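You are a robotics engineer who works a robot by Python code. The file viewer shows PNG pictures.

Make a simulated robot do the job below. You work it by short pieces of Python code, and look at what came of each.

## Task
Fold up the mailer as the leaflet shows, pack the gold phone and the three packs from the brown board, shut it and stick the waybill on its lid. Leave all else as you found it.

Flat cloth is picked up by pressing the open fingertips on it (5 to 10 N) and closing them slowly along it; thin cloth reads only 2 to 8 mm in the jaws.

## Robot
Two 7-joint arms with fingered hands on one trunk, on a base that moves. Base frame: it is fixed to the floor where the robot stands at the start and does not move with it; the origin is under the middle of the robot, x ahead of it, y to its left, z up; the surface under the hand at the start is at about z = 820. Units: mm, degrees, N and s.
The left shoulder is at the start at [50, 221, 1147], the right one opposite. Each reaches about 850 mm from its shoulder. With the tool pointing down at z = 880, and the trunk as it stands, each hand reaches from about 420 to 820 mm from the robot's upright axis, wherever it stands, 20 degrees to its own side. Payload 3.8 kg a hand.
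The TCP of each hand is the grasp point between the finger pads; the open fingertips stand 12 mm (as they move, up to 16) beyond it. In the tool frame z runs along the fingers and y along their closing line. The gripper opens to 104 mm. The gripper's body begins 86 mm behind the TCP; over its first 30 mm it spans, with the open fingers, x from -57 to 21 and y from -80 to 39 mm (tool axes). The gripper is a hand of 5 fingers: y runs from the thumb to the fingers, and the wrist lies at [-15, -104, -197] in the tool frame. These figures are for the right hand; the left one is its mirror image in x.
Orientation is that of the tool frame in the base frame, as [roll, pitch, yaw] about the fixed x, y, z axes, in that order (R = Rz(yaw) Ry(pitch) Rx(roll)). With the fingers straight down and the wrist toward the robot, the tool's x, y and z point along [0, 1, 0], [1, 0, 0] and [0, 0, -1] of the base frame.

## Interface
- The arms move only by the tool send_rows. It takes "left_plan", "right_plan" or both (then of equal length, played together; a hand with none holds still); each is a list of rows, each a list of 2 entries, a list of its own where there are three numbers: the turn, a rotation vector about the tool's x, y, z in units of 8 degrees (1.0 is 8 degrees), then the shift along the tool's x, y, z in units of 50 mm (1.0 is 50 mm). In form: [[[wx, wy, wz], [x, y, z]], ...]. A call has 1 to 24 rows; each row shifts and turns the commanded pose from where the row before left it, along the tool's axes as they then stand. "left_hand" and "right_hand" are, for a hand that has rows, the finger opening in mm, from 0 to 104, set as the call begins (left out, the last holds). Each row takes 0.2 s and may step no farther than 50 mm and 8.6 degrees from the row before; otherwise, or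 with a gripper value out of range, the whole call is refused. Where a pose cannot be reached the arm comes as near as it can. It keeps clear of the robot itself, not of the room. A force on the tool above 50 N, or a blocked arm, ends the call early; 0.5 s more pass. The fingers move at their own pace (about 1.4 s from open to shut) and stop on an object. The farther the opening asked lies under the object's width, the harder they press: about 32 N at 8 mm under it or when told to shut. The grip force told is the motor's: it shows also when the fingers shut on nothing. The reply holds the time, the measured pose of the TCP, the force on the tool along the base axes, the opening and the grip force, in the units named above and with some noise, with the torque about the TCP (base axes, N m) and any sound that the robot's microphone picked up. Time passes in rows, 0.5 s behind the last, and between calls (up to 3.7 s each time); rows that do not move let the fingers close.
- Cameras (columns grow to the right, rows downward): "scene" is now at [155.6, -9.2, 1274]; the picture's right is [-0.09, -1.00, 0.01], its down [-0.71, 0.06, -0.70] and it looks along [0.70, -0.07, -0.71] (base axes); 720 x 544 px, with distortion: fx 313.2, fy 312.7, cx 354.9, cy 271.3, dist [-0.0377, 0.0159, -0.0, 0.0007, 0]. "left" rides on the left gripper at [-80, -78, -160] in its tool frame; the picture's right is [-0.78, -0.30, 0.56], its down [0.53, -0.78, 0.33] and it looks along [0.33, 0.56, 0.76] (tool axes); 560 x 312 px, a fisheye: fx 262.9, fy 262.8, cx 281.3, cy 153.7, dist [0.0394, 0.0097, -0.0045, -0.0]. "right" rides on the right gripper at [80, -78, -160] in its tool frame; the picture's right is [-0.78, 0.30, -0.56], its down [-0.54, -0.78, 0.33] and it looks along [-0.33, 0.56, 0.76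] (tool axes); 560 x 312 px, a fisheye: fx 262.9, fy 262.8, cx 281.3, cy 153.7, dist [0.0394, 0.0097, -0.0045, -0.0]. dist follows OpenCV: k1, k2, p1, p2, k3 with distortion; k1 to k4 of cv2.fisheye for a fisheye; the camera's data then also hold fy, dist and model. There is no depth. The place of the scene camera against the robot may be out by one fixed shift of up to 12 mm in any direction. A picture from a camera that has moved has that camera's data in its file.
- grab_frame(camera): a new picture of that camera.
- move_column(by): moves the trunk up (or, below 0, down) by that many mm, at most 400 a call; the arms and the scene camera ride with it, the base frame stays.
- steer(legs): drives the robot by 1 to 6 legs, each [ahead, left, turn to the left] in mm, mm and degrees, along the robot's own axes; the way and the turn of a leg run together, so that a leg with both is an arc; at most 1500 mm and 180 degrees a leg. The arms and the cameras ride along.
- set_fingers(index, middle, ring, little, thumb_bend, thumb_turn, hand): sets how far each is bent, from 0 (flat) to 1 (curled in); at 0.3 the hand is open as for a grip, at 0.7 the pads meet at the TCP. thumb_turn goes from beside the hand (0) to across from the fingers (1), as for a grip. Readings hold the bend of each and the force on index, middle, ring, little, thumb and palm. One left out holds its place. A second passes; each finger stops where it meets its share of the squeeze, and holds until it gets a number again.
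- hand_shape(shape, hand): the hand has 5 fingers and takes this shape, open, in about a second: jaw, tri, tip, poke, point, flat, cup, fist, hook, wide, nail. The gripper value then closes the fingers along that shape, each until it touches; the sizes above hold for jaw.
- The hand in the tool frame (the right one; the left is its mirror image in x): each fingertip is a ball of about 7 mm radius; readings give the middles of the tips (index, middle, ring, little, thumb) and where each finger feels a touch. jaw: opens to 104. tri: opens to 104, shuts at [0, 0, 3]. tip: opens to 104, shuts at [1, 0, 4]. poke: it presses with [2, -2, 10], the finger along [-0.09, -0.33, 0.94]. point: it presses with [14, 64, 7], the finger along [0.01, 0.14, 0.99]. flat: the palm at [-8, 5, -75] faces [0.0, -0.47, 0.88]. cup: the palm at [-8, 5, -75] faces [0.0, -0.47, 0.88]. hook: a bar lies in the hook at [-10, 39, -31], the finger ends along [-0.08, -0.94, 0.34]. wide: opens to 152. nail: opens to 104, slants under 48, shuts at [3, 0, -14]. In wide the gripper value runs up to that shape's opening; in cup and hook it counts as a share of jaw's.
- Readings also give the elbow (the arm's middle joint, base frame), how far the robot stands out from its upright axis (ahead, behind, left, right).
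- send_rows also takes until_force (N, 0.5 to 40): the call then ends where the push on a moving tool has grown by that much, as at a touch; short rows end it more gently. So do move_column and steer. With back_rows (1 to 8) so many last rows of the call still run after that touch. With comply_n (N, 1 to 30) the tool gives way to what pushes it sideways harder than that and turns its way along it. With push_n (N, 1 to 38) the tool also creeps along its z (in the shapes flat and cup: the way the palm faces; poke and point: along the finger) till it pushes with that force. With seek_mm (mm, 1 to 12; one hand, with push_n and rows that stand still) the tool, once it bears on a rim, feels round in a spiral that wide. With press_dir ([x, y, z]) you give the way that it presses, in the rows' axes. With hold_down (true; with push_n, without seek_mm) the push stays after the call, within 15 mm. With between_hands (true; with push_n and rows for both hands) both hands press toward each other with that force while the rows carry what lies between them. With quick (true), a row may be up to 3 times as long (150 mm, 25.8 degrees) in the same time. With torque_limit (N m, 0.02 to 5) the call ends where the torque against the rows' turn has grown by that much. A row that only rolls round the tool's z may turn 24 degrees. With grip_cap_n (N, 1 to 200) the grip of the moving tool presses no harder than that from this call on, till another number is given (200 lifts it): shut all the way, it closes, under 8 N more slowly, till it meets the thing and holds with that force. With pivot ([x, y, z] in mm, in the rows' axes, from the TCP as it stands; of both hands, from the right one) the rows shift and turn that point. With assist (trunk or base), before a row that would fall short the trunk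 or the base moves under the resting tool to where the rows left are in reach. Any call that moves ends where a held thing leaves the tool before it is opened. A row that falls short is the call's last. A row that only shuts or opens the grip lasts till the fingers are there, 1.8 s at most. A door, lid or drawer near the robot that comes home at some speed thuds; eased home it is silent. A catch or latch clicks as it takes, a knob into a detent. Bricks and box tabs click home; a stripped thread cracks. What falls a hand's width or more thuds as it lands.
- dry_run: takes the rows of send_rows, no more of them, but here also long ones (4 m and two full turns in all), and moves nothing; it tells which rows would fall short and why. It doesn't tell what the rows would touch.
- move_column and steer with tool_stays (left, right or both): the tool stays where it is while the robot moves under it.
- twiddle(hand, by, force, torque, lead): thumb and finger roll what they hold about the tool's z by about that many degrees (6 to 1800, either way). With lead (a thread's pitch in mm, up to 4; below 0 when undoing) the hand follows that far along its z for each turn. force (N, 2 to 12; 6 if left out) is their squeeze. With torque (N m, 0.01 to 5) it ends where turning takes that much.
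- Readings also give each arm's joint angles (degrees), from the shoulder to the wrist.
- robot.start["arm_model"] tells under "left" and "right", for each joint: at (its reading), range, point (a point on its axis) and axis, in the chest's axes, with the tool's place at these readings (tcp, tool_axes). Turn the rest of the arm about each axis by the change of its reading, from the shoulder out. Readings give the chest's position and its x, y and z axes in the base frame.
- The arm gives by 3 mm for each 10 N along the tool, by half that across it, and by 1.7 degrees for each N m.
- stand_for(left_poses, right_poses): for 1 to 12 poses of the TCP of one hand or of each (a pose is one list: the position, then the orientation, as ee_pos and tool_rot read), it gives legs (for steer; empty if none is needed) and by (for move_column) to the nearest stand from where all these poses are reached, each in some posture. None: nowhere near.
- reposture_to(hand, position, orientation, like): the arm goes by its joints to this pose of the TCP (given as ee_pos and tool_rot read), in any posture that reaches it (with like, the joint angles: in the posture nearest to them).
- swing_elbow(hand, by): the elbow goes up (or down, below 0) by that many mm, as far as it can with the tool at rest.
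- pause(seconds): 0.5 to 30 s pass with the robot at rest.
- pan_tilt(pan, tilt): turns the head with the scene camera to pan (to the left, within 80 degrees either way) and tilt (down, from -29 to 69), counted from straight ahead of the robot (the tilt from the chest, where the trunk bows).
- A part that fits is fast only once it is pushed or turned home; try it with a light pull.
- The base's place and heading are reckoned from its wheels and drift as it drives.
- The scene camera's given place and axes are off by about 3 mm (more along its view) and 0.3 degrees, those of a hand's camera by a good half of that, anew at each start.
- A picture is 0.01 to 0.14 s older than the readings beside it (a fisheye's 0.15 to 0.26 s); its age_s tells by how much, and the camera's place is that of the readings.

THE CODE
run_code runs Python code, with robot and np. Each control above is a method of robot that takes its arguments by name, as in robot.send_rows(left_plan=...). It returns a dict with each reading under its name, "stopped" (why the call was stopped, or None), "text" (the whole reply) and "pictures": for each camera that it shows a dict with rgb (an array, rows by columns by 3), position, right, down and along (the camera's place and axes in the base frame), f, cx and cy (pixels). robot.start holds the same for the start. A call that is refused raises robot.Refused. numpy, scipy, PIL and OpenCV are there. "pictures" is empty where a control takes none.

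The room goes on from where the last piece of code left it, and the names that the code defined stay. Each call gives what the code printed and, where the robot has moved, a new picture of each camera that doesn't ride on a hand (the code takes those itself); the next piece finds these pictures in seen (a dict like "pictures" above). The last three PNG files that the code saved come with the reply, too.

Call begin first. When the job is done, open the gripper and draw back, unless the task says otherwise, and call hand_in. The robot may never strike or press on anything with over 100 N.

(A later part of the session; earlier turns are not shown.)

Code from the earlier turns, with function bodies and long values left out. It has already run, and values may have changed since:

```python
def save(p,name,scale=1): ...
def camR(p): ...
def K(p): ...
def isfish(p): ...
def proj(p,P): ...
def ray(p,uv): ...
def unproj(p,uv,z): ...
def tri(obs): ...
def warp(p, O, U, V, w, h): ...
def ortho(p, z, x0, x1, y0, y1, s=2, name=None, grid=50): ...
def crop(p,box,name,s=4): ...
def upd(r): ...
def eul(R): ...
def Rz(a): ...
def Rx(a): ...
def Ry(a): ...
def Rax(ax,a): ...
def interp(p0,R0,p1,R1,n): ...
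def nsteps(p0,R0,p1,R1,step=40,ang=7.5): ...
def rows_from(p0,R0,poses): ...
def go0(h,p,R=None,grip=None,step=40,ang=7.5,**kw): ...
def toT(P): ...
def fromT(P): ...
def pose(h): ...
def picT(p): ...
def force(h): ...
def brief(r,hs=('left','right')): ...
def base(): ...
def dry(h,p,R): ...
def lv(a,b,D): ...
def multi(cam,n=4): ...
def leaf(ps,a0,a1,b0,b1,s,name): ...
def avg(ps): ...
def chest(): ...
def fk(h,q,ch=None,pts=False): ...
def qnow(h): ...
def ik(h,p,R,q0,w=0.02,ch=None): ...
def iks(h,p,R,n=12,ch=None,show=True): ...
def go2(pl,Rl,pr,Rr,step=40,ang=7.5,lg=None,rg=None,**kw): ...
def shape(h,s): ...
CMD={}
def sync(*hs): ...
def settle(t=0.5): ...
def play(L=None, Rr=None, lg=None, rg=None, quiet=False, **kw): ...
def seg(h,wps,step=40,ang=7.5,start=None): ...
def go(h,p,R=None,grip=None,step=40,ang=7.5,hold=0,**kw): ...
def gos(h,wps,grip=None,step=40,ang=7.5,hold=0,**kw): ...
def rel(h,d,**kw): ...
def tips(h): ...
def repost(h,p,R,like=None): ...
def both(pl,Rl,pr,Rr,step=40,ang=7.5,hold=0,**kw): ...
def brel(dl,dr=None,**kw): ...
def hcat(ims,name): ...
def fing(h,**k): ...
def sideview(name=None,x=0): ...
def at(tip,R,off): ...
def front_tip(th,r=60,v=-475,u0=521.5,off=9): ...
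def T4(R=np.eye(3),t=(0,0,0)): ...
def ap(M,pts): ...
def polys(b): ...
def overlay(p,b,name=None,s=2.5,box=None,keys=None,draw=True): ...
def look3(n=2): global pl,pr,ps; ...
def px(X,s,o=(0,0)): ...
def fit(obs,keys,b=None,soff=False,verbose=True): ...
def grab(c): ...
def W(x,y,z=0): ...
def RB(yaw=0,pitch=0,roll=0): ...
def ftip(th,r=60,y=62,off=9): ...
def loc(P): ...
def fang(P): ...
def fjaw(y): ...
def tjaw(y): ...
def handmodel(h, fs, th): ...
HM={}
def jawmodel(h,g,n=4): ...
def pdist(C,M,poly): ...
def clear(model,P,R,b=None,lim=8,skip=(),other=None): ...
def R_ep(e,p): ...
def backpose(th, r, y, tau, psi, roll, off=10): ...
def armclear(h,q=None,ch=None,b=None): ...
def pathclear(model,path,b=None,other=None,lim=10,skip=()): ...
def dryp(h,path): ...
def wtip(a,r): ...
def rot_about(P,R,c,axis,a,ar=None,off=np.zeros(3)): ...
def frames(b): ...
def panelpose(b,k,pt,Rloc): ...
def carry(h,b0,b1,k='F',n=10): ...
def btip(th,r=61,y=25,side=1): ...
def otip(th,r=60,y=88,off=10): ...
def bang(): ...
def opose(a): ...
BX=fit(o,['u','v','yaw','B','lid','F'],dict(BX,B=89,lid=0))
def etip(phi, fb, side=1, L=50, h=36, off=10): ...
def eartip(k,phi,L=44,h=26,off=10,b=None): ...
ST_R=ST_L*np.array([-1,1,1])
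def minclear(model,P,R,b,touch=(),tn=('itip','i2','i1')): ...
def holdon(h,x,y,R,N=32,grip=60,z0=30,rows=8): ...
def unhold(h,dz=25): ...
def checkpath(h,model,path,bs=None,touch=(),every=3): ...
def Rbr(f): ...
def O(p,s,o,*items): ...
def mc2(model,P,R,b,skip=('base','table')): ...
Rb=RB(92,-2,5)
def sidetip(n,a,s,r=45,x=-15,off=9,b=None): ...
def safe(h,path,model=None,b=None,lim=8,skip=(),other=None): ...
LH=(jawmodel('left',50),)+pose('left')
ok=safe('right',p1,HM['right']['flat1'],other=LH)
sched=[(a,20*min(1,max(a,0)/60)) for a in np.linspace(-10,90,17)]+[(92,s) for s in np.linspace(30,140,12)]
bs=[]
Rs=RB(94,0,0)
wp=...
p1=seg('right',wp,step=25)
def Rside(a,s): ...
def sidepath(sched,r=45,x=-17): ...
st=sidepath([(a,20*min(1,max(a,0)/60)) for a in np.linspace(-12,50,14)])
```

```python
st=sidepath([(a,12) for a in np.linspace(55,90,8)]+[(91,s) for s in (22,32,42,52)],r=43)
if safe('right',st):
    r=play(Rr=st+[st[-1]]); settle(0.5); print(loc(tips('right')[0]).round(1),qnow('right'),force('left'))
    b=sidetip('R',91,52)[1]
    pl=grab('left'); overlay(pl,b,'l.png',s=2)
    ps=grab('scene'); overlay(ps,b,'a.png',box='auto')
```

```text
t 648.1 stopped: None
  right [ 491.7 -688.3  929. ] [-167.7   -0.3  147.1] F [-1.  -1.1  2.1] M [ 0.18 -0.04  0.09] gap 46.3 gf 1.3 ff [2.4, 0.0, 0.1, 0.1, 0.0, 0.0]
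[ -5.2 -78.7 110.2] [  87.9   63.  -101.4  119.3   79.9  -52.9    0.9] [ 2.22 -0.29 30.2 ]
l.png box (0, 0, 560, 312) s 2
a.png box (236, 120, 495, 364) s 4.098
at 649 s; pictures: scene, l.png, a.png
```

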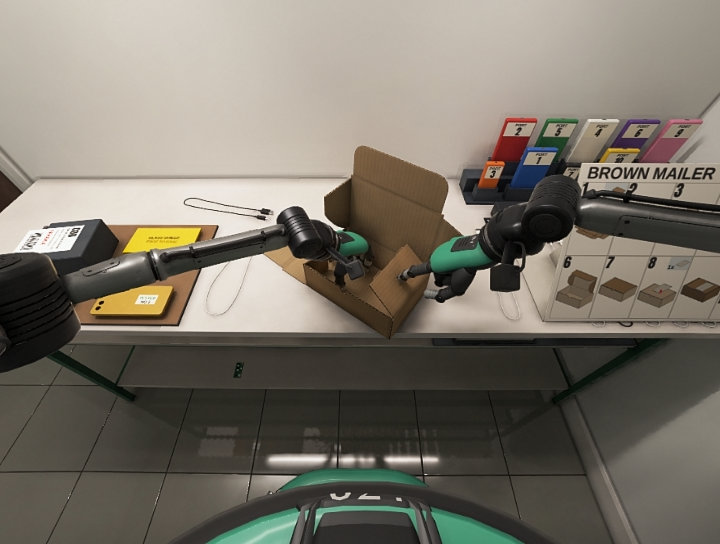

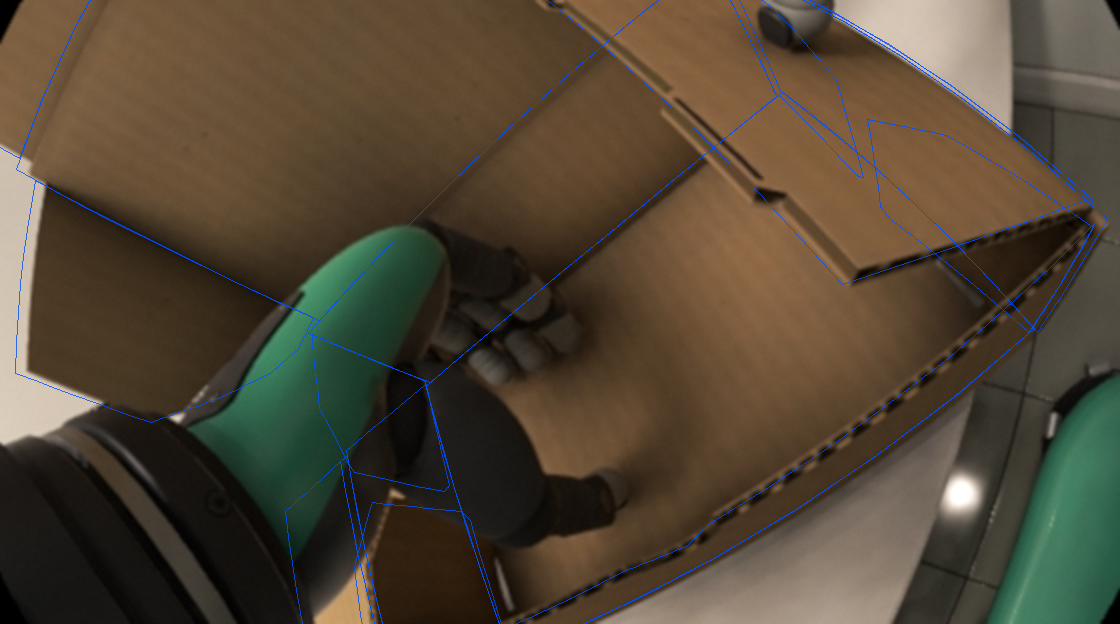

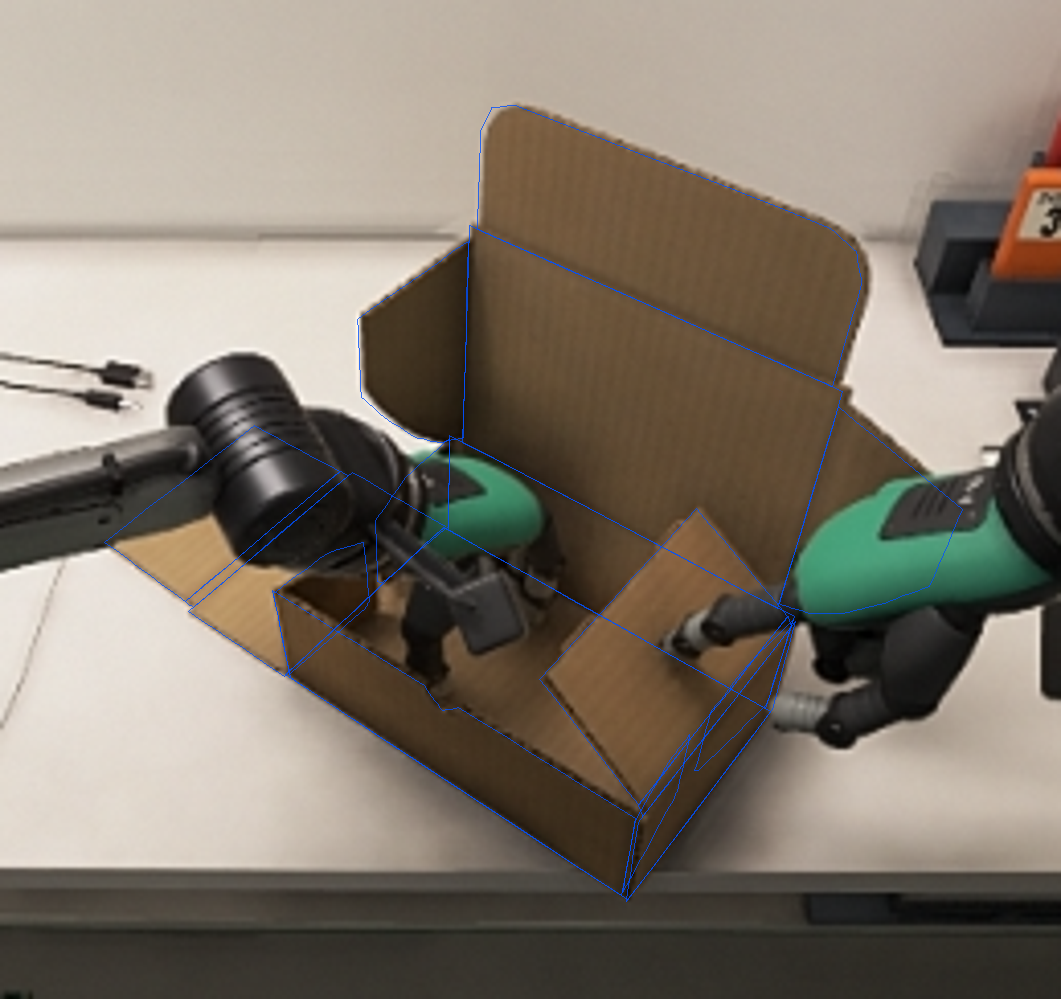

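```python
st=[at(sidetip('R',91,s,r=r_,x=-15)[0],Rside(91,s),ST_R) for s,r_ in zip(np.linspace(60,115,8),np.linspace(47,54,8))]
if safe('right',st):
    r=play(Rr=st+[st[-1]]); settle(0.5); print([loc(t).round(0) for t in tips('right')[[0,4]]],force('left'))
    b=sidetip('R',91,115)[1]
    pl=grab('left'); overlay(pl,b,'l.png',s=2)
    ps=grab('scene'); overlay(ps,b,'a.png',box='auto')
```

```text
t 650.9 stopped: None
  right [ 508.9 -666.4  893.1] [-158.5    0.   147.2] F [-0.7  1.2  0.7] M [ 0.1  -0.04  0.05] gap 55.4 gf 0.6 ff [1.1, 0.0, 0.1, 0.1, 0.0, 0.0]
[array([-20., -57.,  57.]), array([ -16., -111.,   82.])] [ 1.85 -1.69 29.6 ]
l.png box (0, 0, 560, 312) s 2
a.png box (236, 120, 495, 364) s 4.098
at 652 s; pictures: scene, l.png, a.png
```

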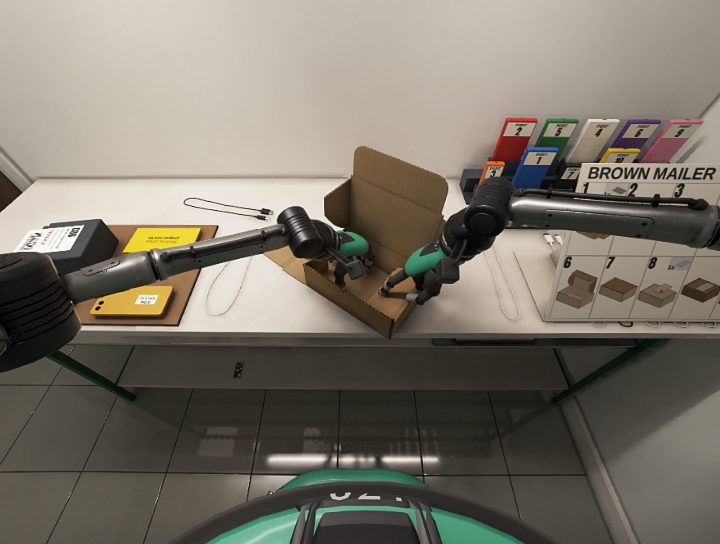

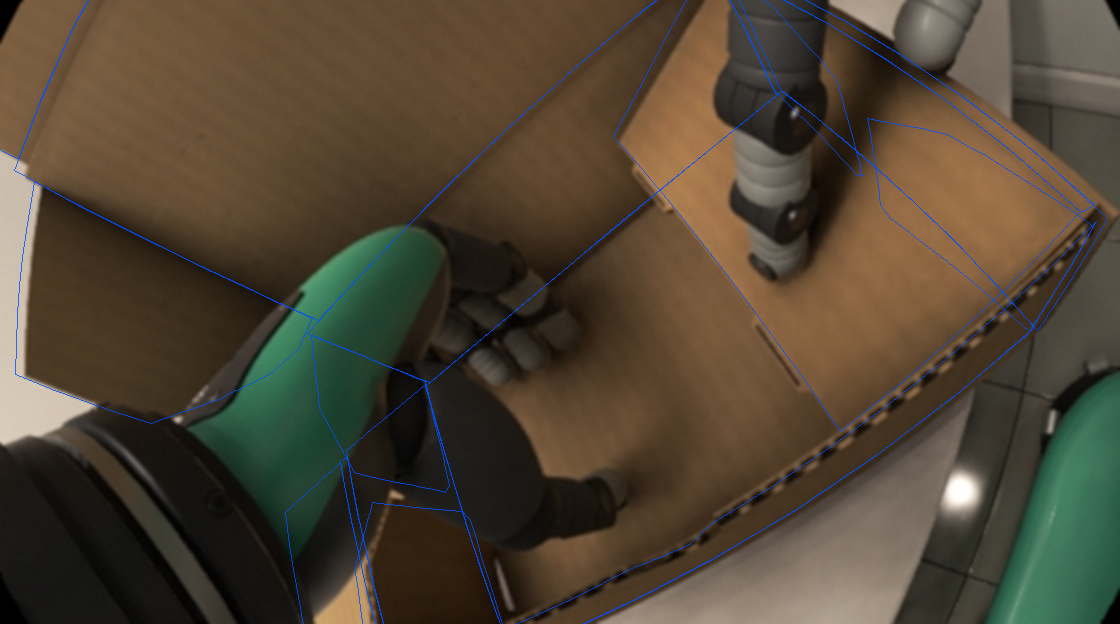

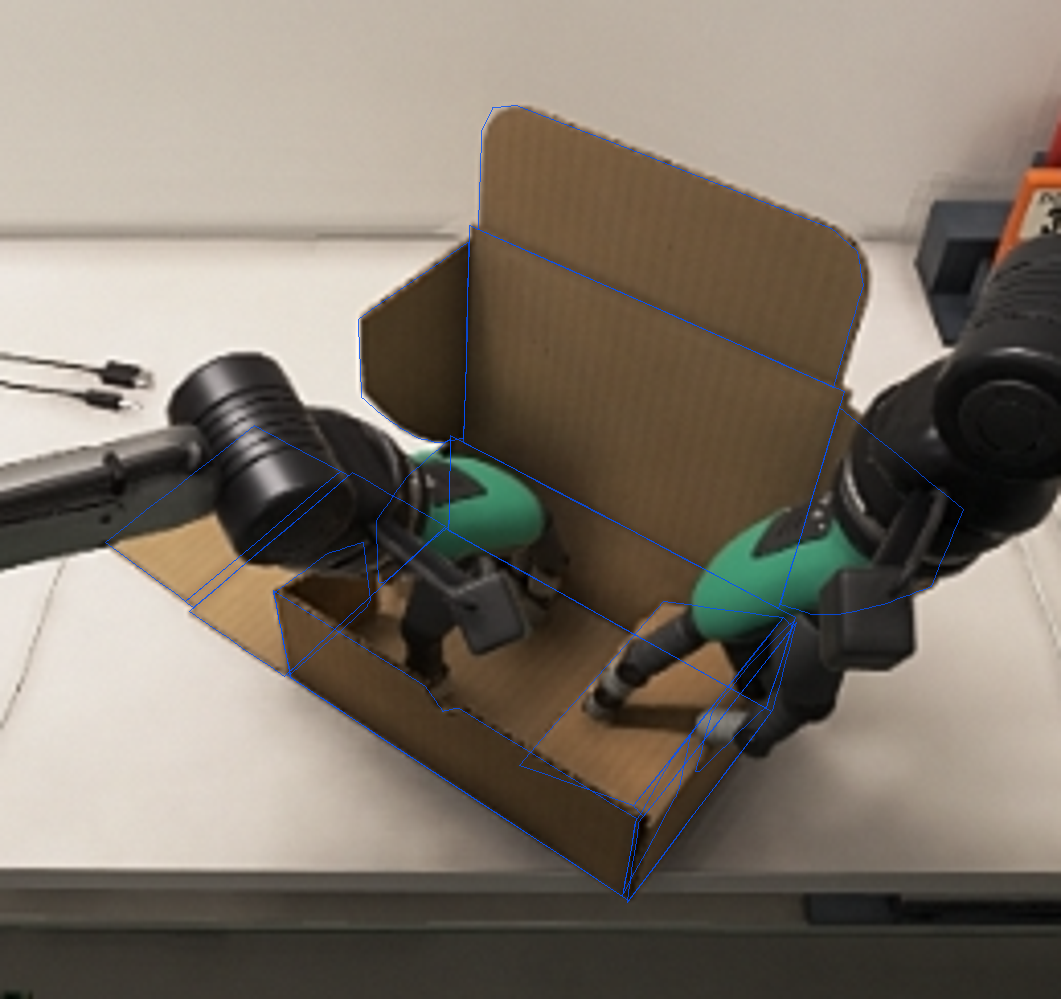

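```python
def tl(h,i=0):
    P,R=pose(h); return R.T@(tips(h)[i]-P)
r=fing('right',thumb_bend=0.35,thumb_turn=1); print(r['right_bend'],r['right_fingertips'],r['stopped'])
Rc=CMD['right'][1]
r=fing('right',index=0.14); print(r['right_bend'],tl('right').round(1),loc(tips('right')[0]).round(1),r['right_finger forces'])
go('right',*at(W(-14,-60,53),RB(92,-16),tl('right')),step=6,hold=1,quiet=True)
r=fing('right',index=0.29); print(r['right_bend'],tl('right').round(1),loc(tips('right')[0]).round(1),r['right_finger forces'])
go('right',*at(W(-12,-61,50),RB(90,-8),tl('right')),step=6,hold=1); settle(0.5)
print([loc(t).round(0) for t in tips('right')])
b=sidetip('R',85,125)[1]
pl=grab('left'); overlay(pl,b,'l.png',s=2)
ps=grab('scene'); overlay(ps,b,'a.png',box='auto')
```

```text
[0.0, 1.0, 1.0, 1.0, 0.36, 0.97] [[20.9, 99.3, -30.3], [-10.3, -6.8, -56.3], [-23.7, -10.0, -62.1], [-37.4, -8.4, -65.4], [-0.2, -53.1, 2.8]] None
[0.11, 1.0, 1.0, 1.0, 0.37, 0.97] [ 11.5  82.9 -11.1] [-12.5 -66.5  50.8] [1.3, 0.0, 0.0, 0.0, 0.0, 0.0]
[0.15, 1.0, 1.0, 1.0, 0.37, 0.97] [ 6.8 76.8 -7.2] [ -8.7 -65.8  53.1] [2.9, 0.0, 0.0, 0.0, 0.0, 0.1]
t 658.3 stopped: None
  right [ 507.9 -656.5  876.3] [-172.3   -0.2  142.9] F [0.3 0.2 1.3] M [ 0.13 -0.06 -0.05] gap 114.3 gf 1.4 ff [1.8, 0.0, 0.1, 0.1, 0.1, 0.1]
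[array([ -9., -64.,  49.]), array([   8., -138.,  110.]), array([  21., -141.,  117.]), array([  35., -139.,  120.]), array([  -3., -193.,   58.])]
l.png box (0, 0, 560, 312) s 2
a.png box (236, 120, 495, 364) s 4.098
at 659 s; pictures: scene, l.png, a.png
```

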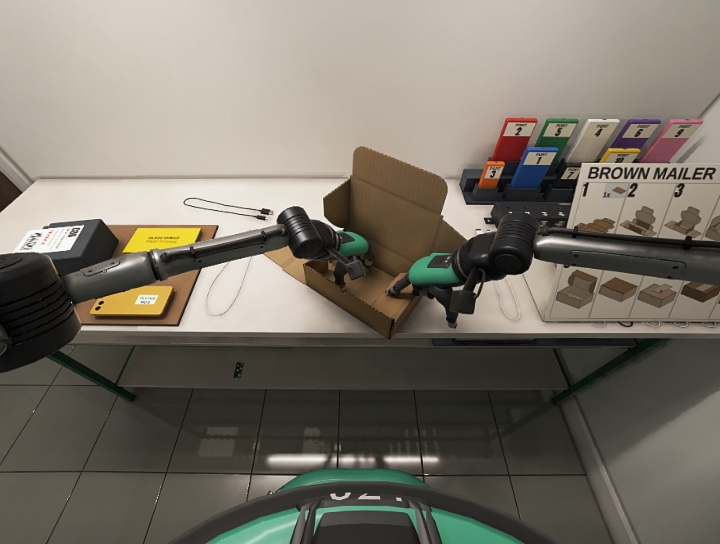

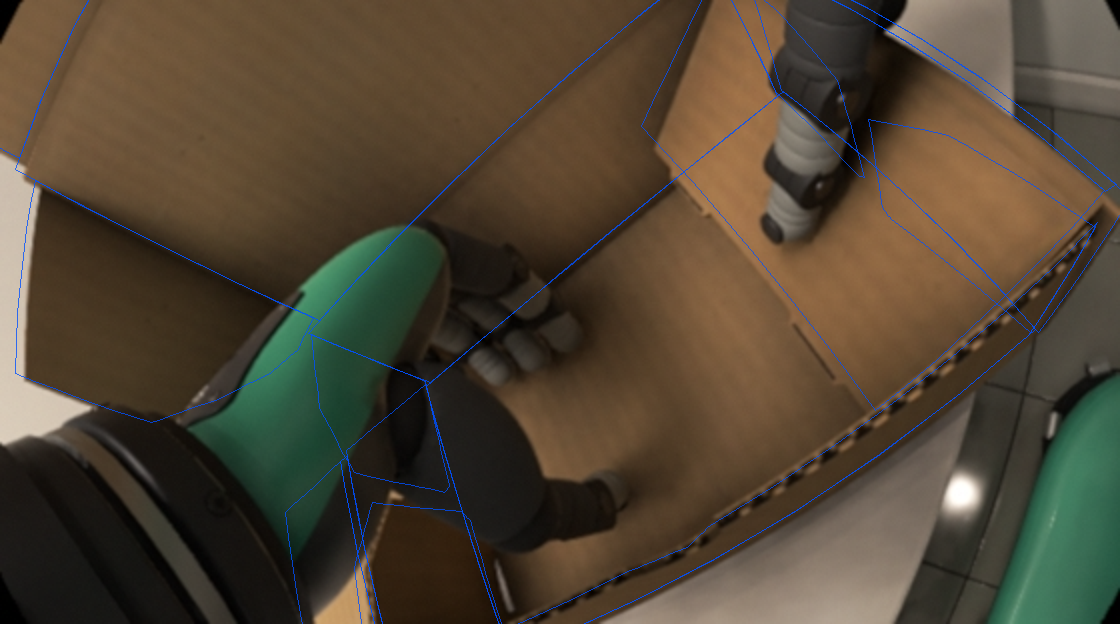

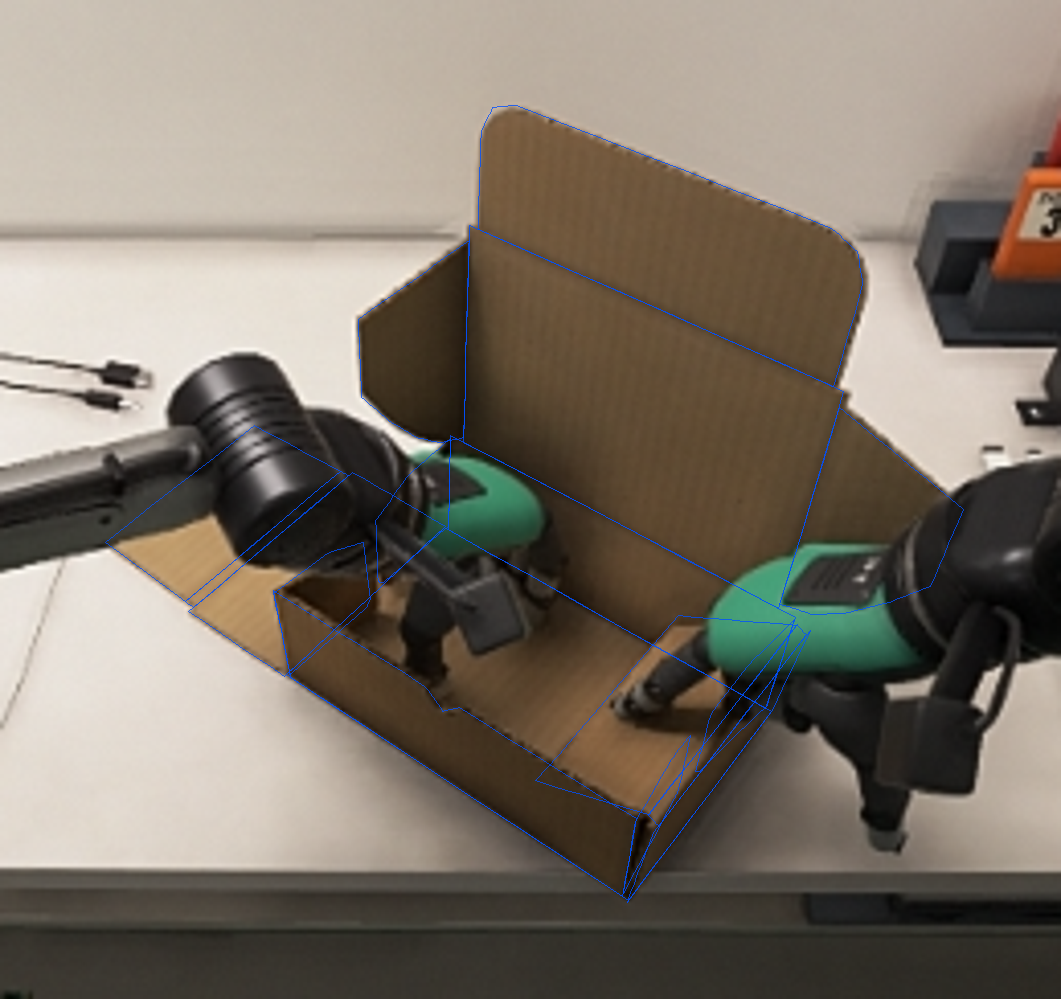

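```python
go('right',CMD['right'][0]+(W(0,6,0)-W(0,0,0)),step=6,quiet=True)
r=shape('right','tip'); print(r['right_finger forces'],[loc(t).round(0) for t in tips('right')]); settle(0.5)
b=sidetip('R',80,140)[1]
pl=grab('left'); overlay(pl,b,'l.png',s=2)
ps=grab('scene'); overlay(ps,b,'a.png',box='auto'); print(loc(pose('right')[0]))
```

```text
right tip [0.27, 0.94, 0.97, 0.98, 0.31, 0.97] [[1.8, 63.6, -0.4], [-9.5, -5.0, -48.3], [-24.2, -8.4, -58.5], [-35.9, -9.3, -64.2], [0.4, -59.5, 1.8]] None
[2.6, 0.1, 0.0, 0.1, 0.1, 0.0] [array([ -4., -70.,  47.]), array([   7., -131.,  104.]), array([  22., -133.,  114.]), array([  34., -133.,  120.]), array([  -3., -192.,   61.])]
l.png box (0, 0, 560, 312) s 2
a.png box (236, 120, 495, 364) s 4.098
[  -2.63 -132.62   55.  ]
at 661 s; pictures: scene, l.png, a.png
```

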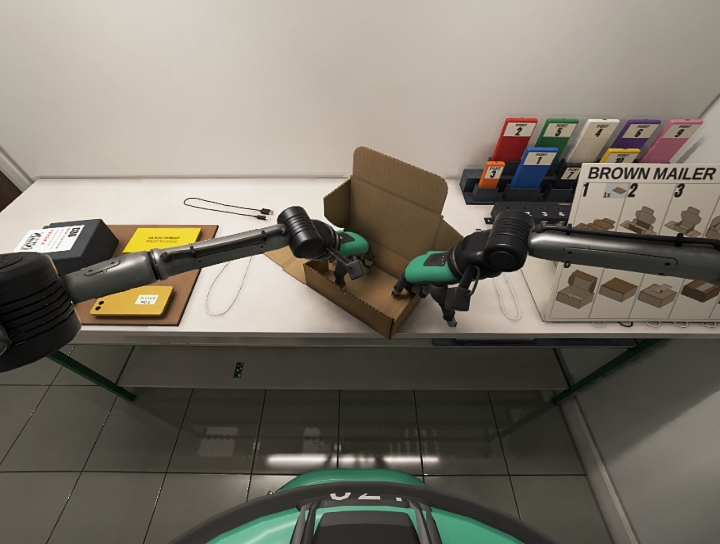

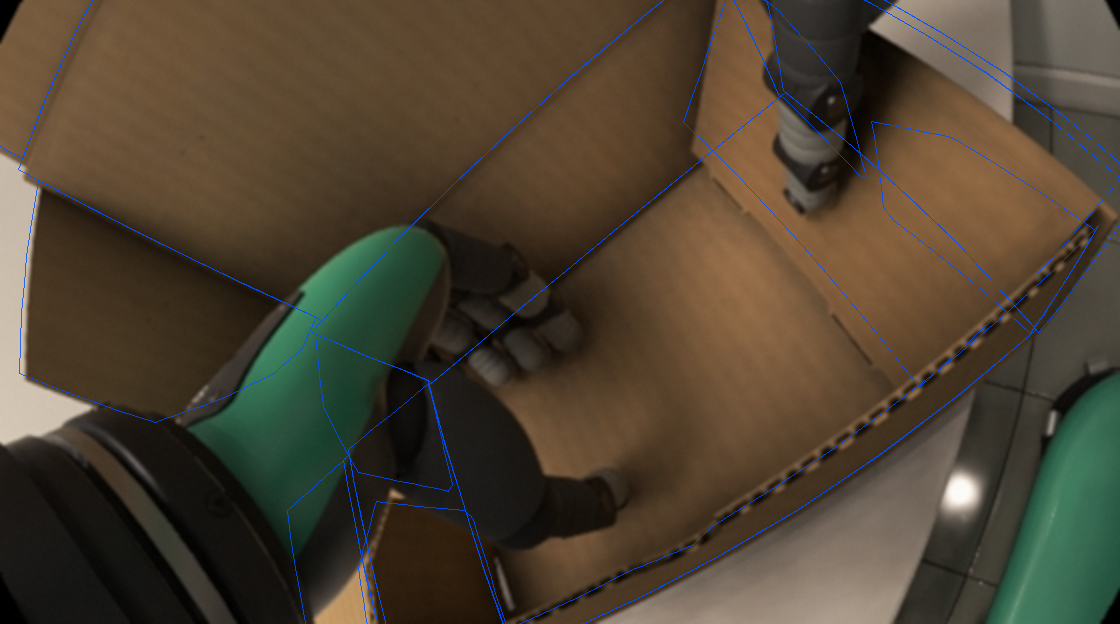

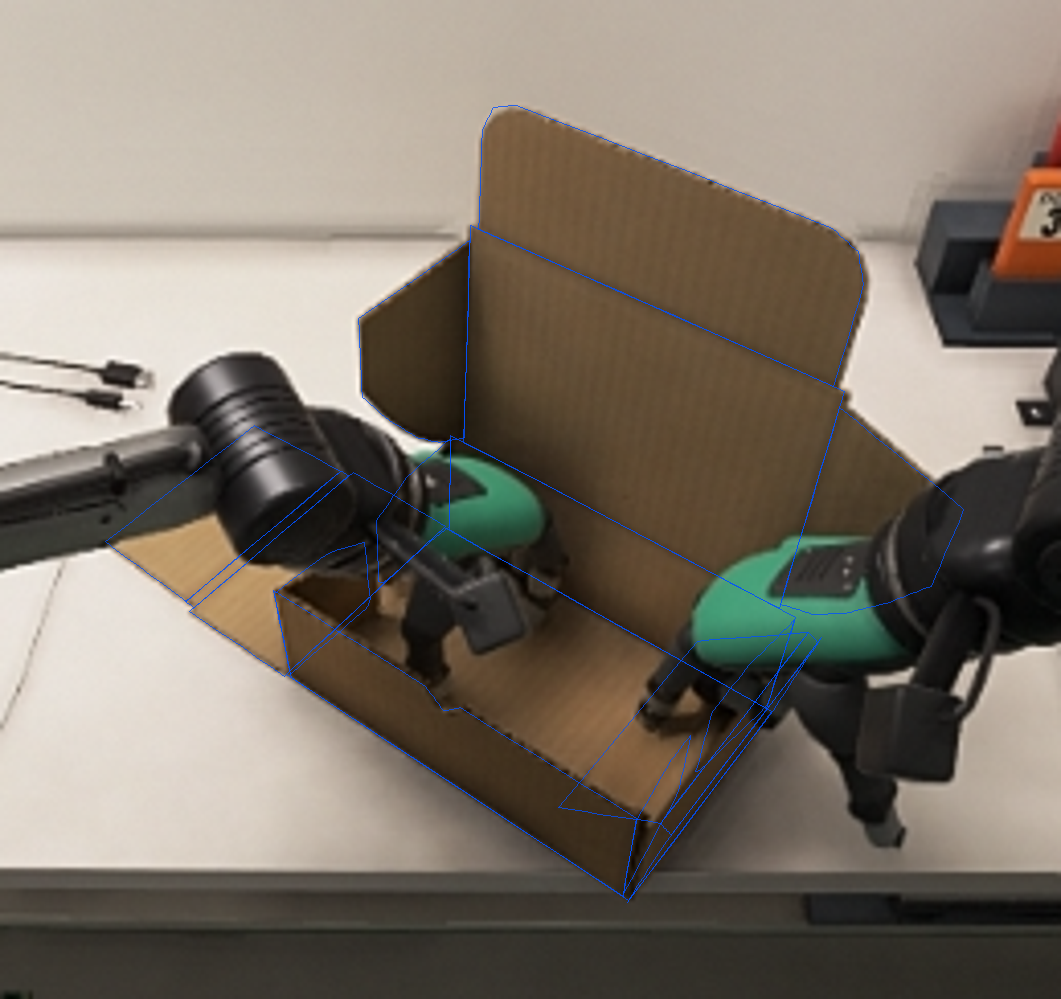

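```python
r=go('right',W(-2,-104,42),RB(90,0),grip=36,step=8,hold=4,grip_cap_n=25); settle(0.5)
print([loc(t).round(0) for t in tips('right')])
b=sidetip('R',87,155)[1]
pl=grab('left'); overlay(pl,b,'l.png',s=2)
ps=grab('scene'); overlay(ps,b,'a.png',box='auto')
```

```text
t 663.5 stopped: None
  right [ 530.1 -631.   866.5] [180.    0.  143.3] F [0.8 0.5 3. ] M [0.01 0.   0.  ] gap 49.5 gf 5.0 ff [0.8, 2.7, 0.0, 0.1, 0.1, 0.0]
[array([ -1., -73.,  41.]), array([   8., -110.,   96.]), array([  24., -112.,  102.]), array([  37., -113.,  110.]), array([  -1., -120.,   42.])]
l.png box (0, 0, 560, 312) s 2
a.png box (236, 120, 495, 364) s 4.098
at 664 s; pictures: scene, l.png, a.png
```

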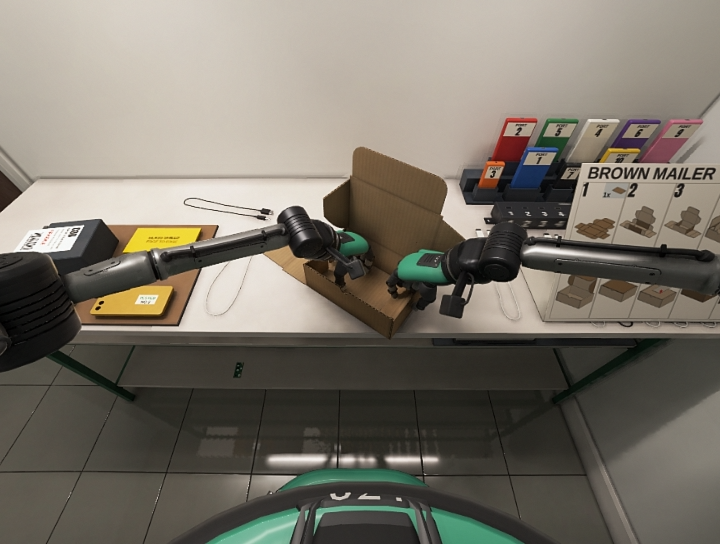

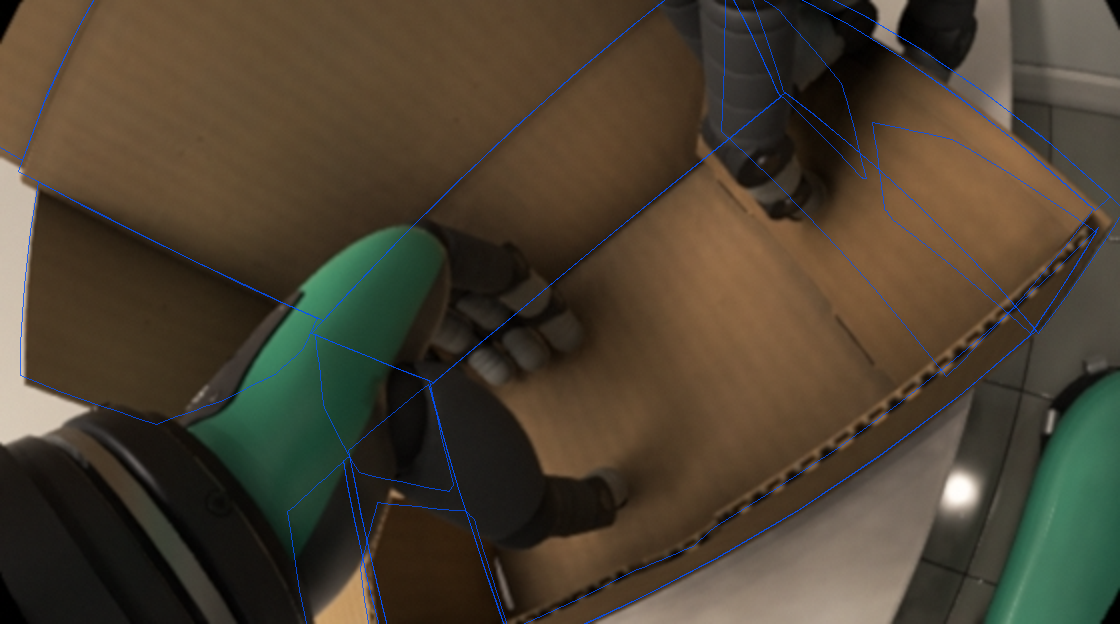

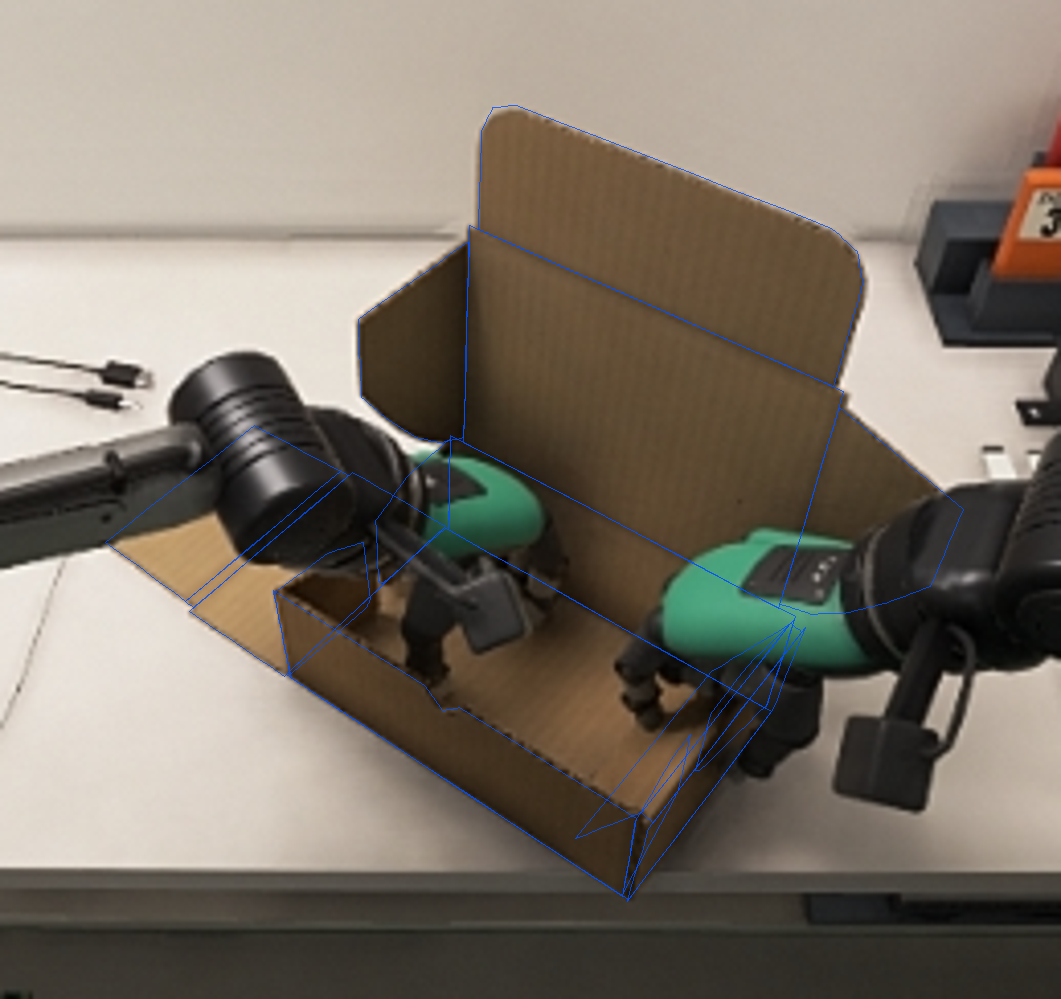

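```python
r=go('right',W(-2,-104.5,43),RB(90,0),grip=0,step=8,hold=8,grip_cap_n=25); 
print([loc(t).round(0) for t in tips('right')])
r=settle(0.5); brief(r,('right',))
b=sidetip('R',90,180)[1]
pl=grab('left'); overlay(pl,b,'l.png',s=2)
ps=grab('scene'); overlay(ps,b,'a.png',box='auto')
```

```text
t 666.6 stopped: None
  right [ 528.5 -633.4  865.3] [-179.7    0.   143.3] F [-2.8 -5.3  4.4] M [ 0.01 -0.01  0.01] gap 19.7 gf 15.7 ff [7.8, 0.4, 0.0, 0.0, 13.7, 0.0]
[array([ -1., -86.,  40.]), array([   9., -111.,   97.]), array([  25., -114.,  103.]), array([  37., -115.,  110.]), array([  -0., -115.,   40.])]
t 667.1 stopped: None
  right [ 528.6 -633.5  865.2] [-179.8   -0.1  143.2] F [-3.2 -4.6  5. ] M [ 0.06  0.   -0.06] gap 19.5 gf 19.8 ff [11.3, 0.0, 0.0, 0.0, 17.6, 0.0]
l.png box (0, 0, 560, 312) s 2
a.png box (236, 120, 495, 364) s 4.098
at 667 s; pictures: scene, l.png, a.png
```

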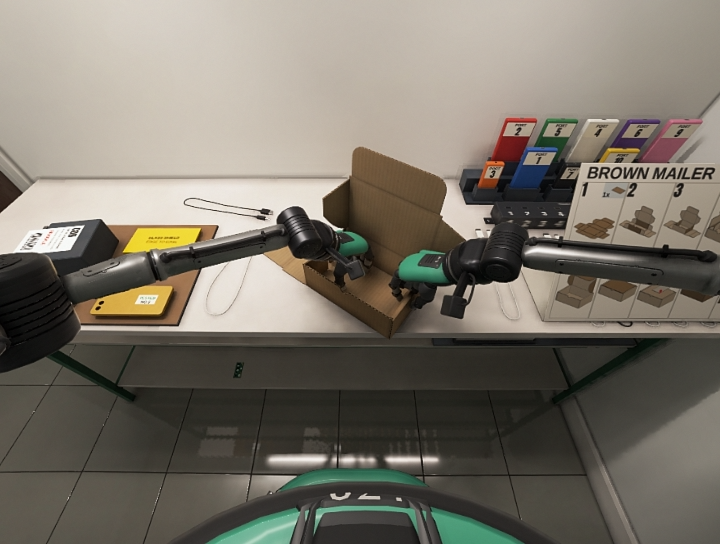

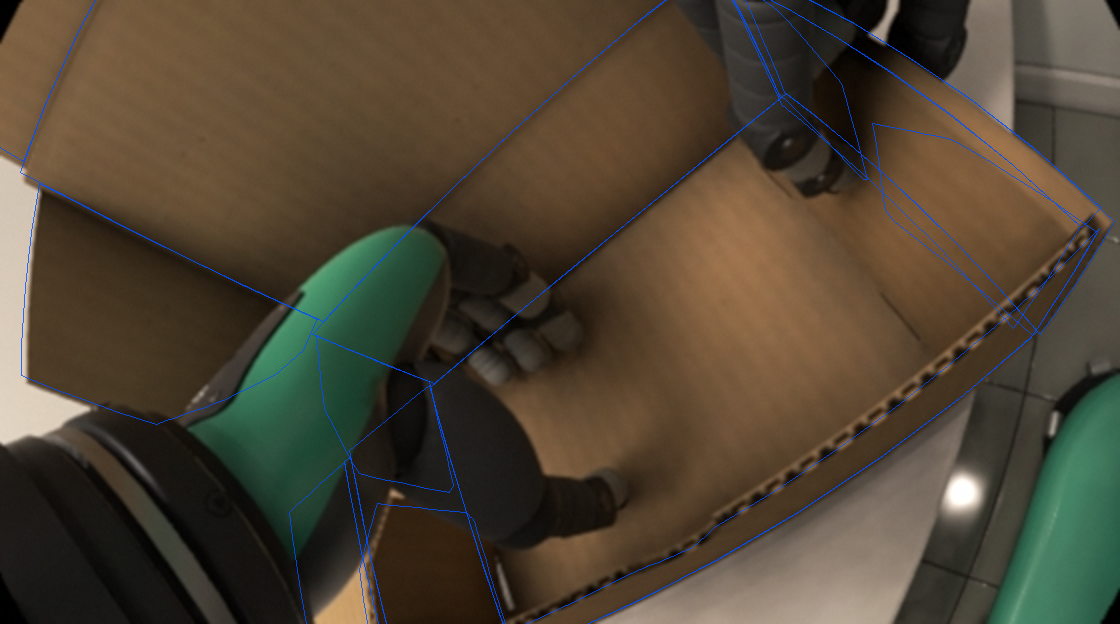

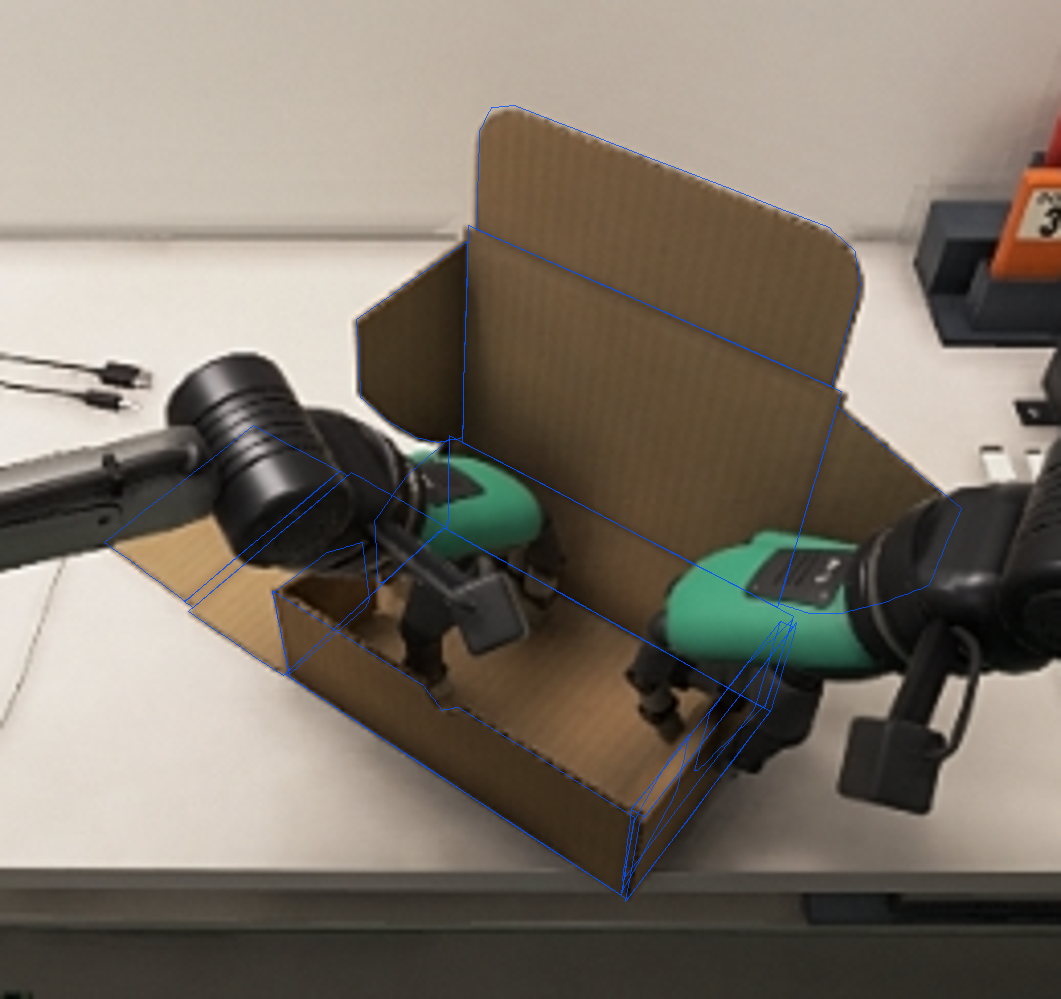

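```python
pl=avg(multi('left',4)); pr=avg(multi('right',4)); ps=avg(multi('scene',4))
crop(pl,(340,10,560,200),'l.png',s=5); save(pr,'r.png',2.2); crop(ps,(365,255,455,345),'a.png',s=10)
```

```text
at 667 s; pictures: l.png, r.png, a.png
```

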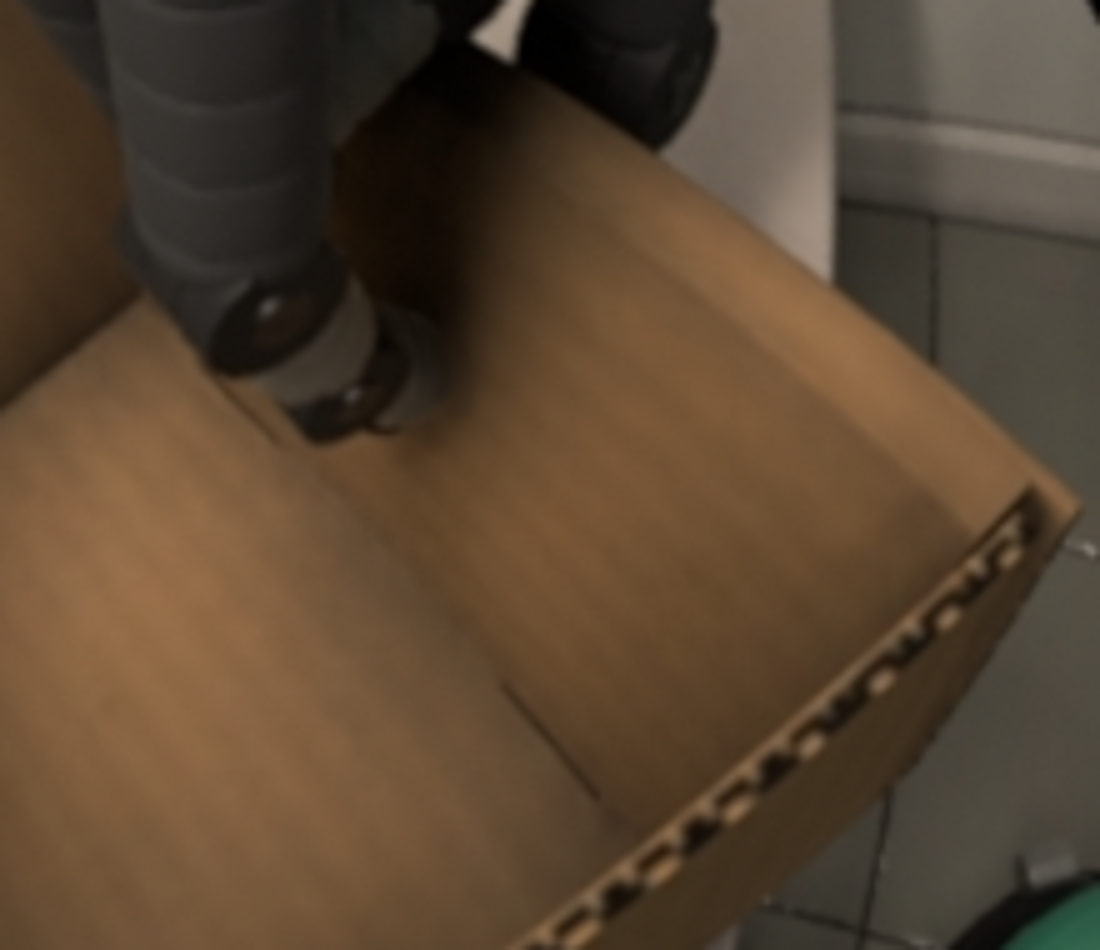

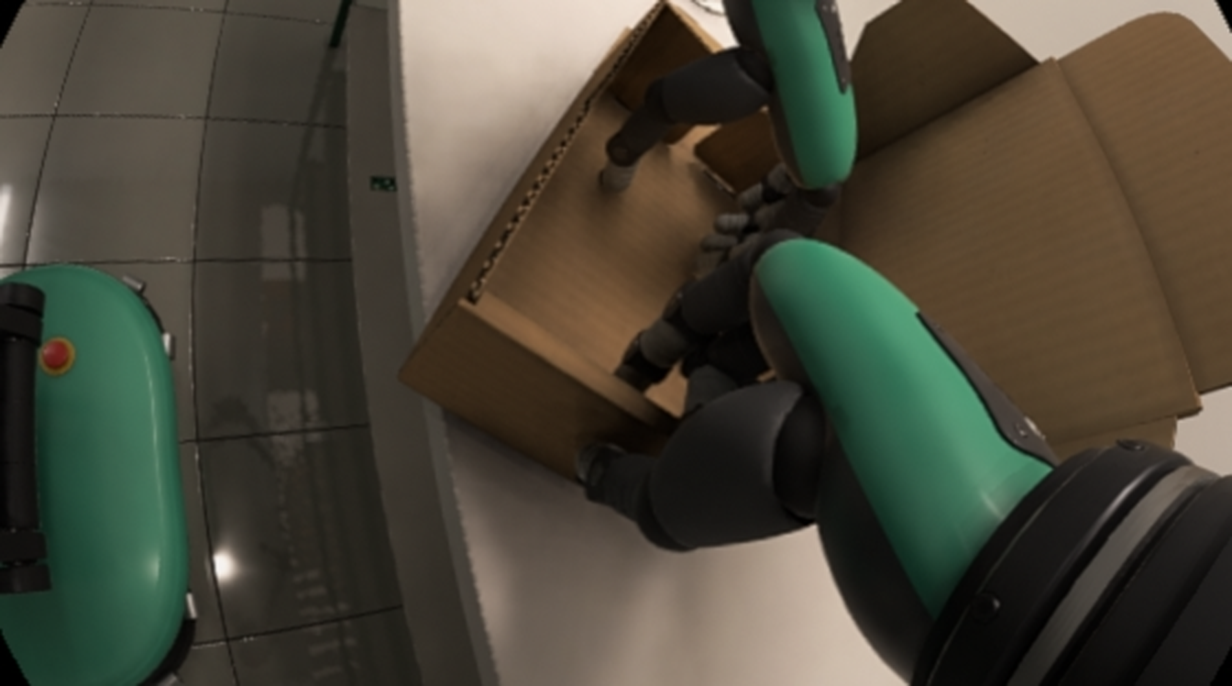

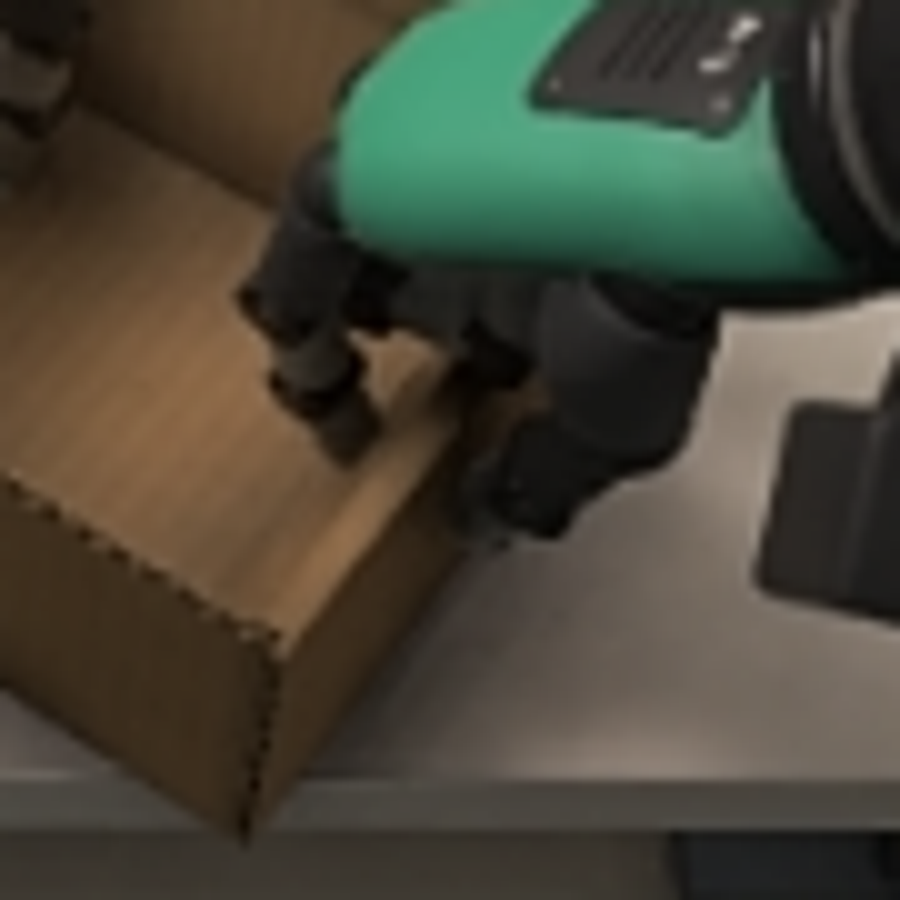

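```python
o=(340,10)
for nm,uv,zs in(('tab a',(502,683),(1.5,4,8)),('tab b',(598,800),(1.5,4,8)),('tab2',(278,442),(1.5,4)),('inner crease',(965,530),(66,69,72)),('inner crease2',(700,285),(66,69,72)),('outer corner',(1080,505),(70,72.5)),('outer edge',(835,290),(70,72.5)),('F corner',(1035,490),(70.5,))):
    print(nm,[loc(np.ravel(unproj(pl,px(uv,5,o),822.5+z))).round(1).tolist() for z in zs])
print(loc(pl['position']))
def side_section(b,n='R'):
    F=frames(b); sg=1 if n=='L' else -1
    return [loc(ap(F[k],[(0,sg*y,0)])[0])[1:].round(1).tolist() for k,y in((n+'2',0),(n+'3',0),(n+'3',68),(n+'3',70.5))]
for R2,R3 in((80,80),(90,72),(110,52),(125,37)): print(R2,R3,side_section(dict(BX,R=90,R2=R2,R3=R3)))
```

```text
tab a [[-25.1, -76.2, 1.5], [-25.9, -75.7, 4.0], [-27.2, -74.8, 8.0]]
tab b [[-45.0, -76.0, 1.5], [-45.6, -75.4, 4.0], [-46.4, -74.6, 8.0]]
tab2 [[25.0, -76.1, 1.5], [23.5, -75.5, 4.0]]
inner crease [[-61.9, -100.8, 66.0], [-62.4, -99.0, 69.0], [-62.9, -97.3, 72.0]]
inner crease2 [[-30.3, -101.5, 66.0], [-31.8, -99.8, 69.0], [-33.2, -98.0, 72.0]]
outer corner [[-67.6, -107.5, 70.0], [-67.9, -105.9, 72.5]]
outer edge [[-40.8, -107.4, 70.0], [-41.8, -105.7, 72.5]]
F corner [[-64.3, -105.3, 70.5]]
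[-80.74 -40.1  171.  ]
80 80 [[-107.5, 71.0], [-101.1, 72.1], [-77.8, 8.2], [-77.0, 5.9]]
90 72 [[-107.5, 71.0], [-101.0, 71.0], [-80.0, 6.3], [-79.2, 4.0]]
110 52 [[-107.5, 71.0], [-101.4, 68.8], [-80.4, 4.1], [-79.6, 1.7]]
125 37 [[-107.5, 71.0], [-102.2, 67.3], [-81.2, 2.6], [-80.4, 0.2]]
at 667 s; pictures: none, as the robot has not moved
```

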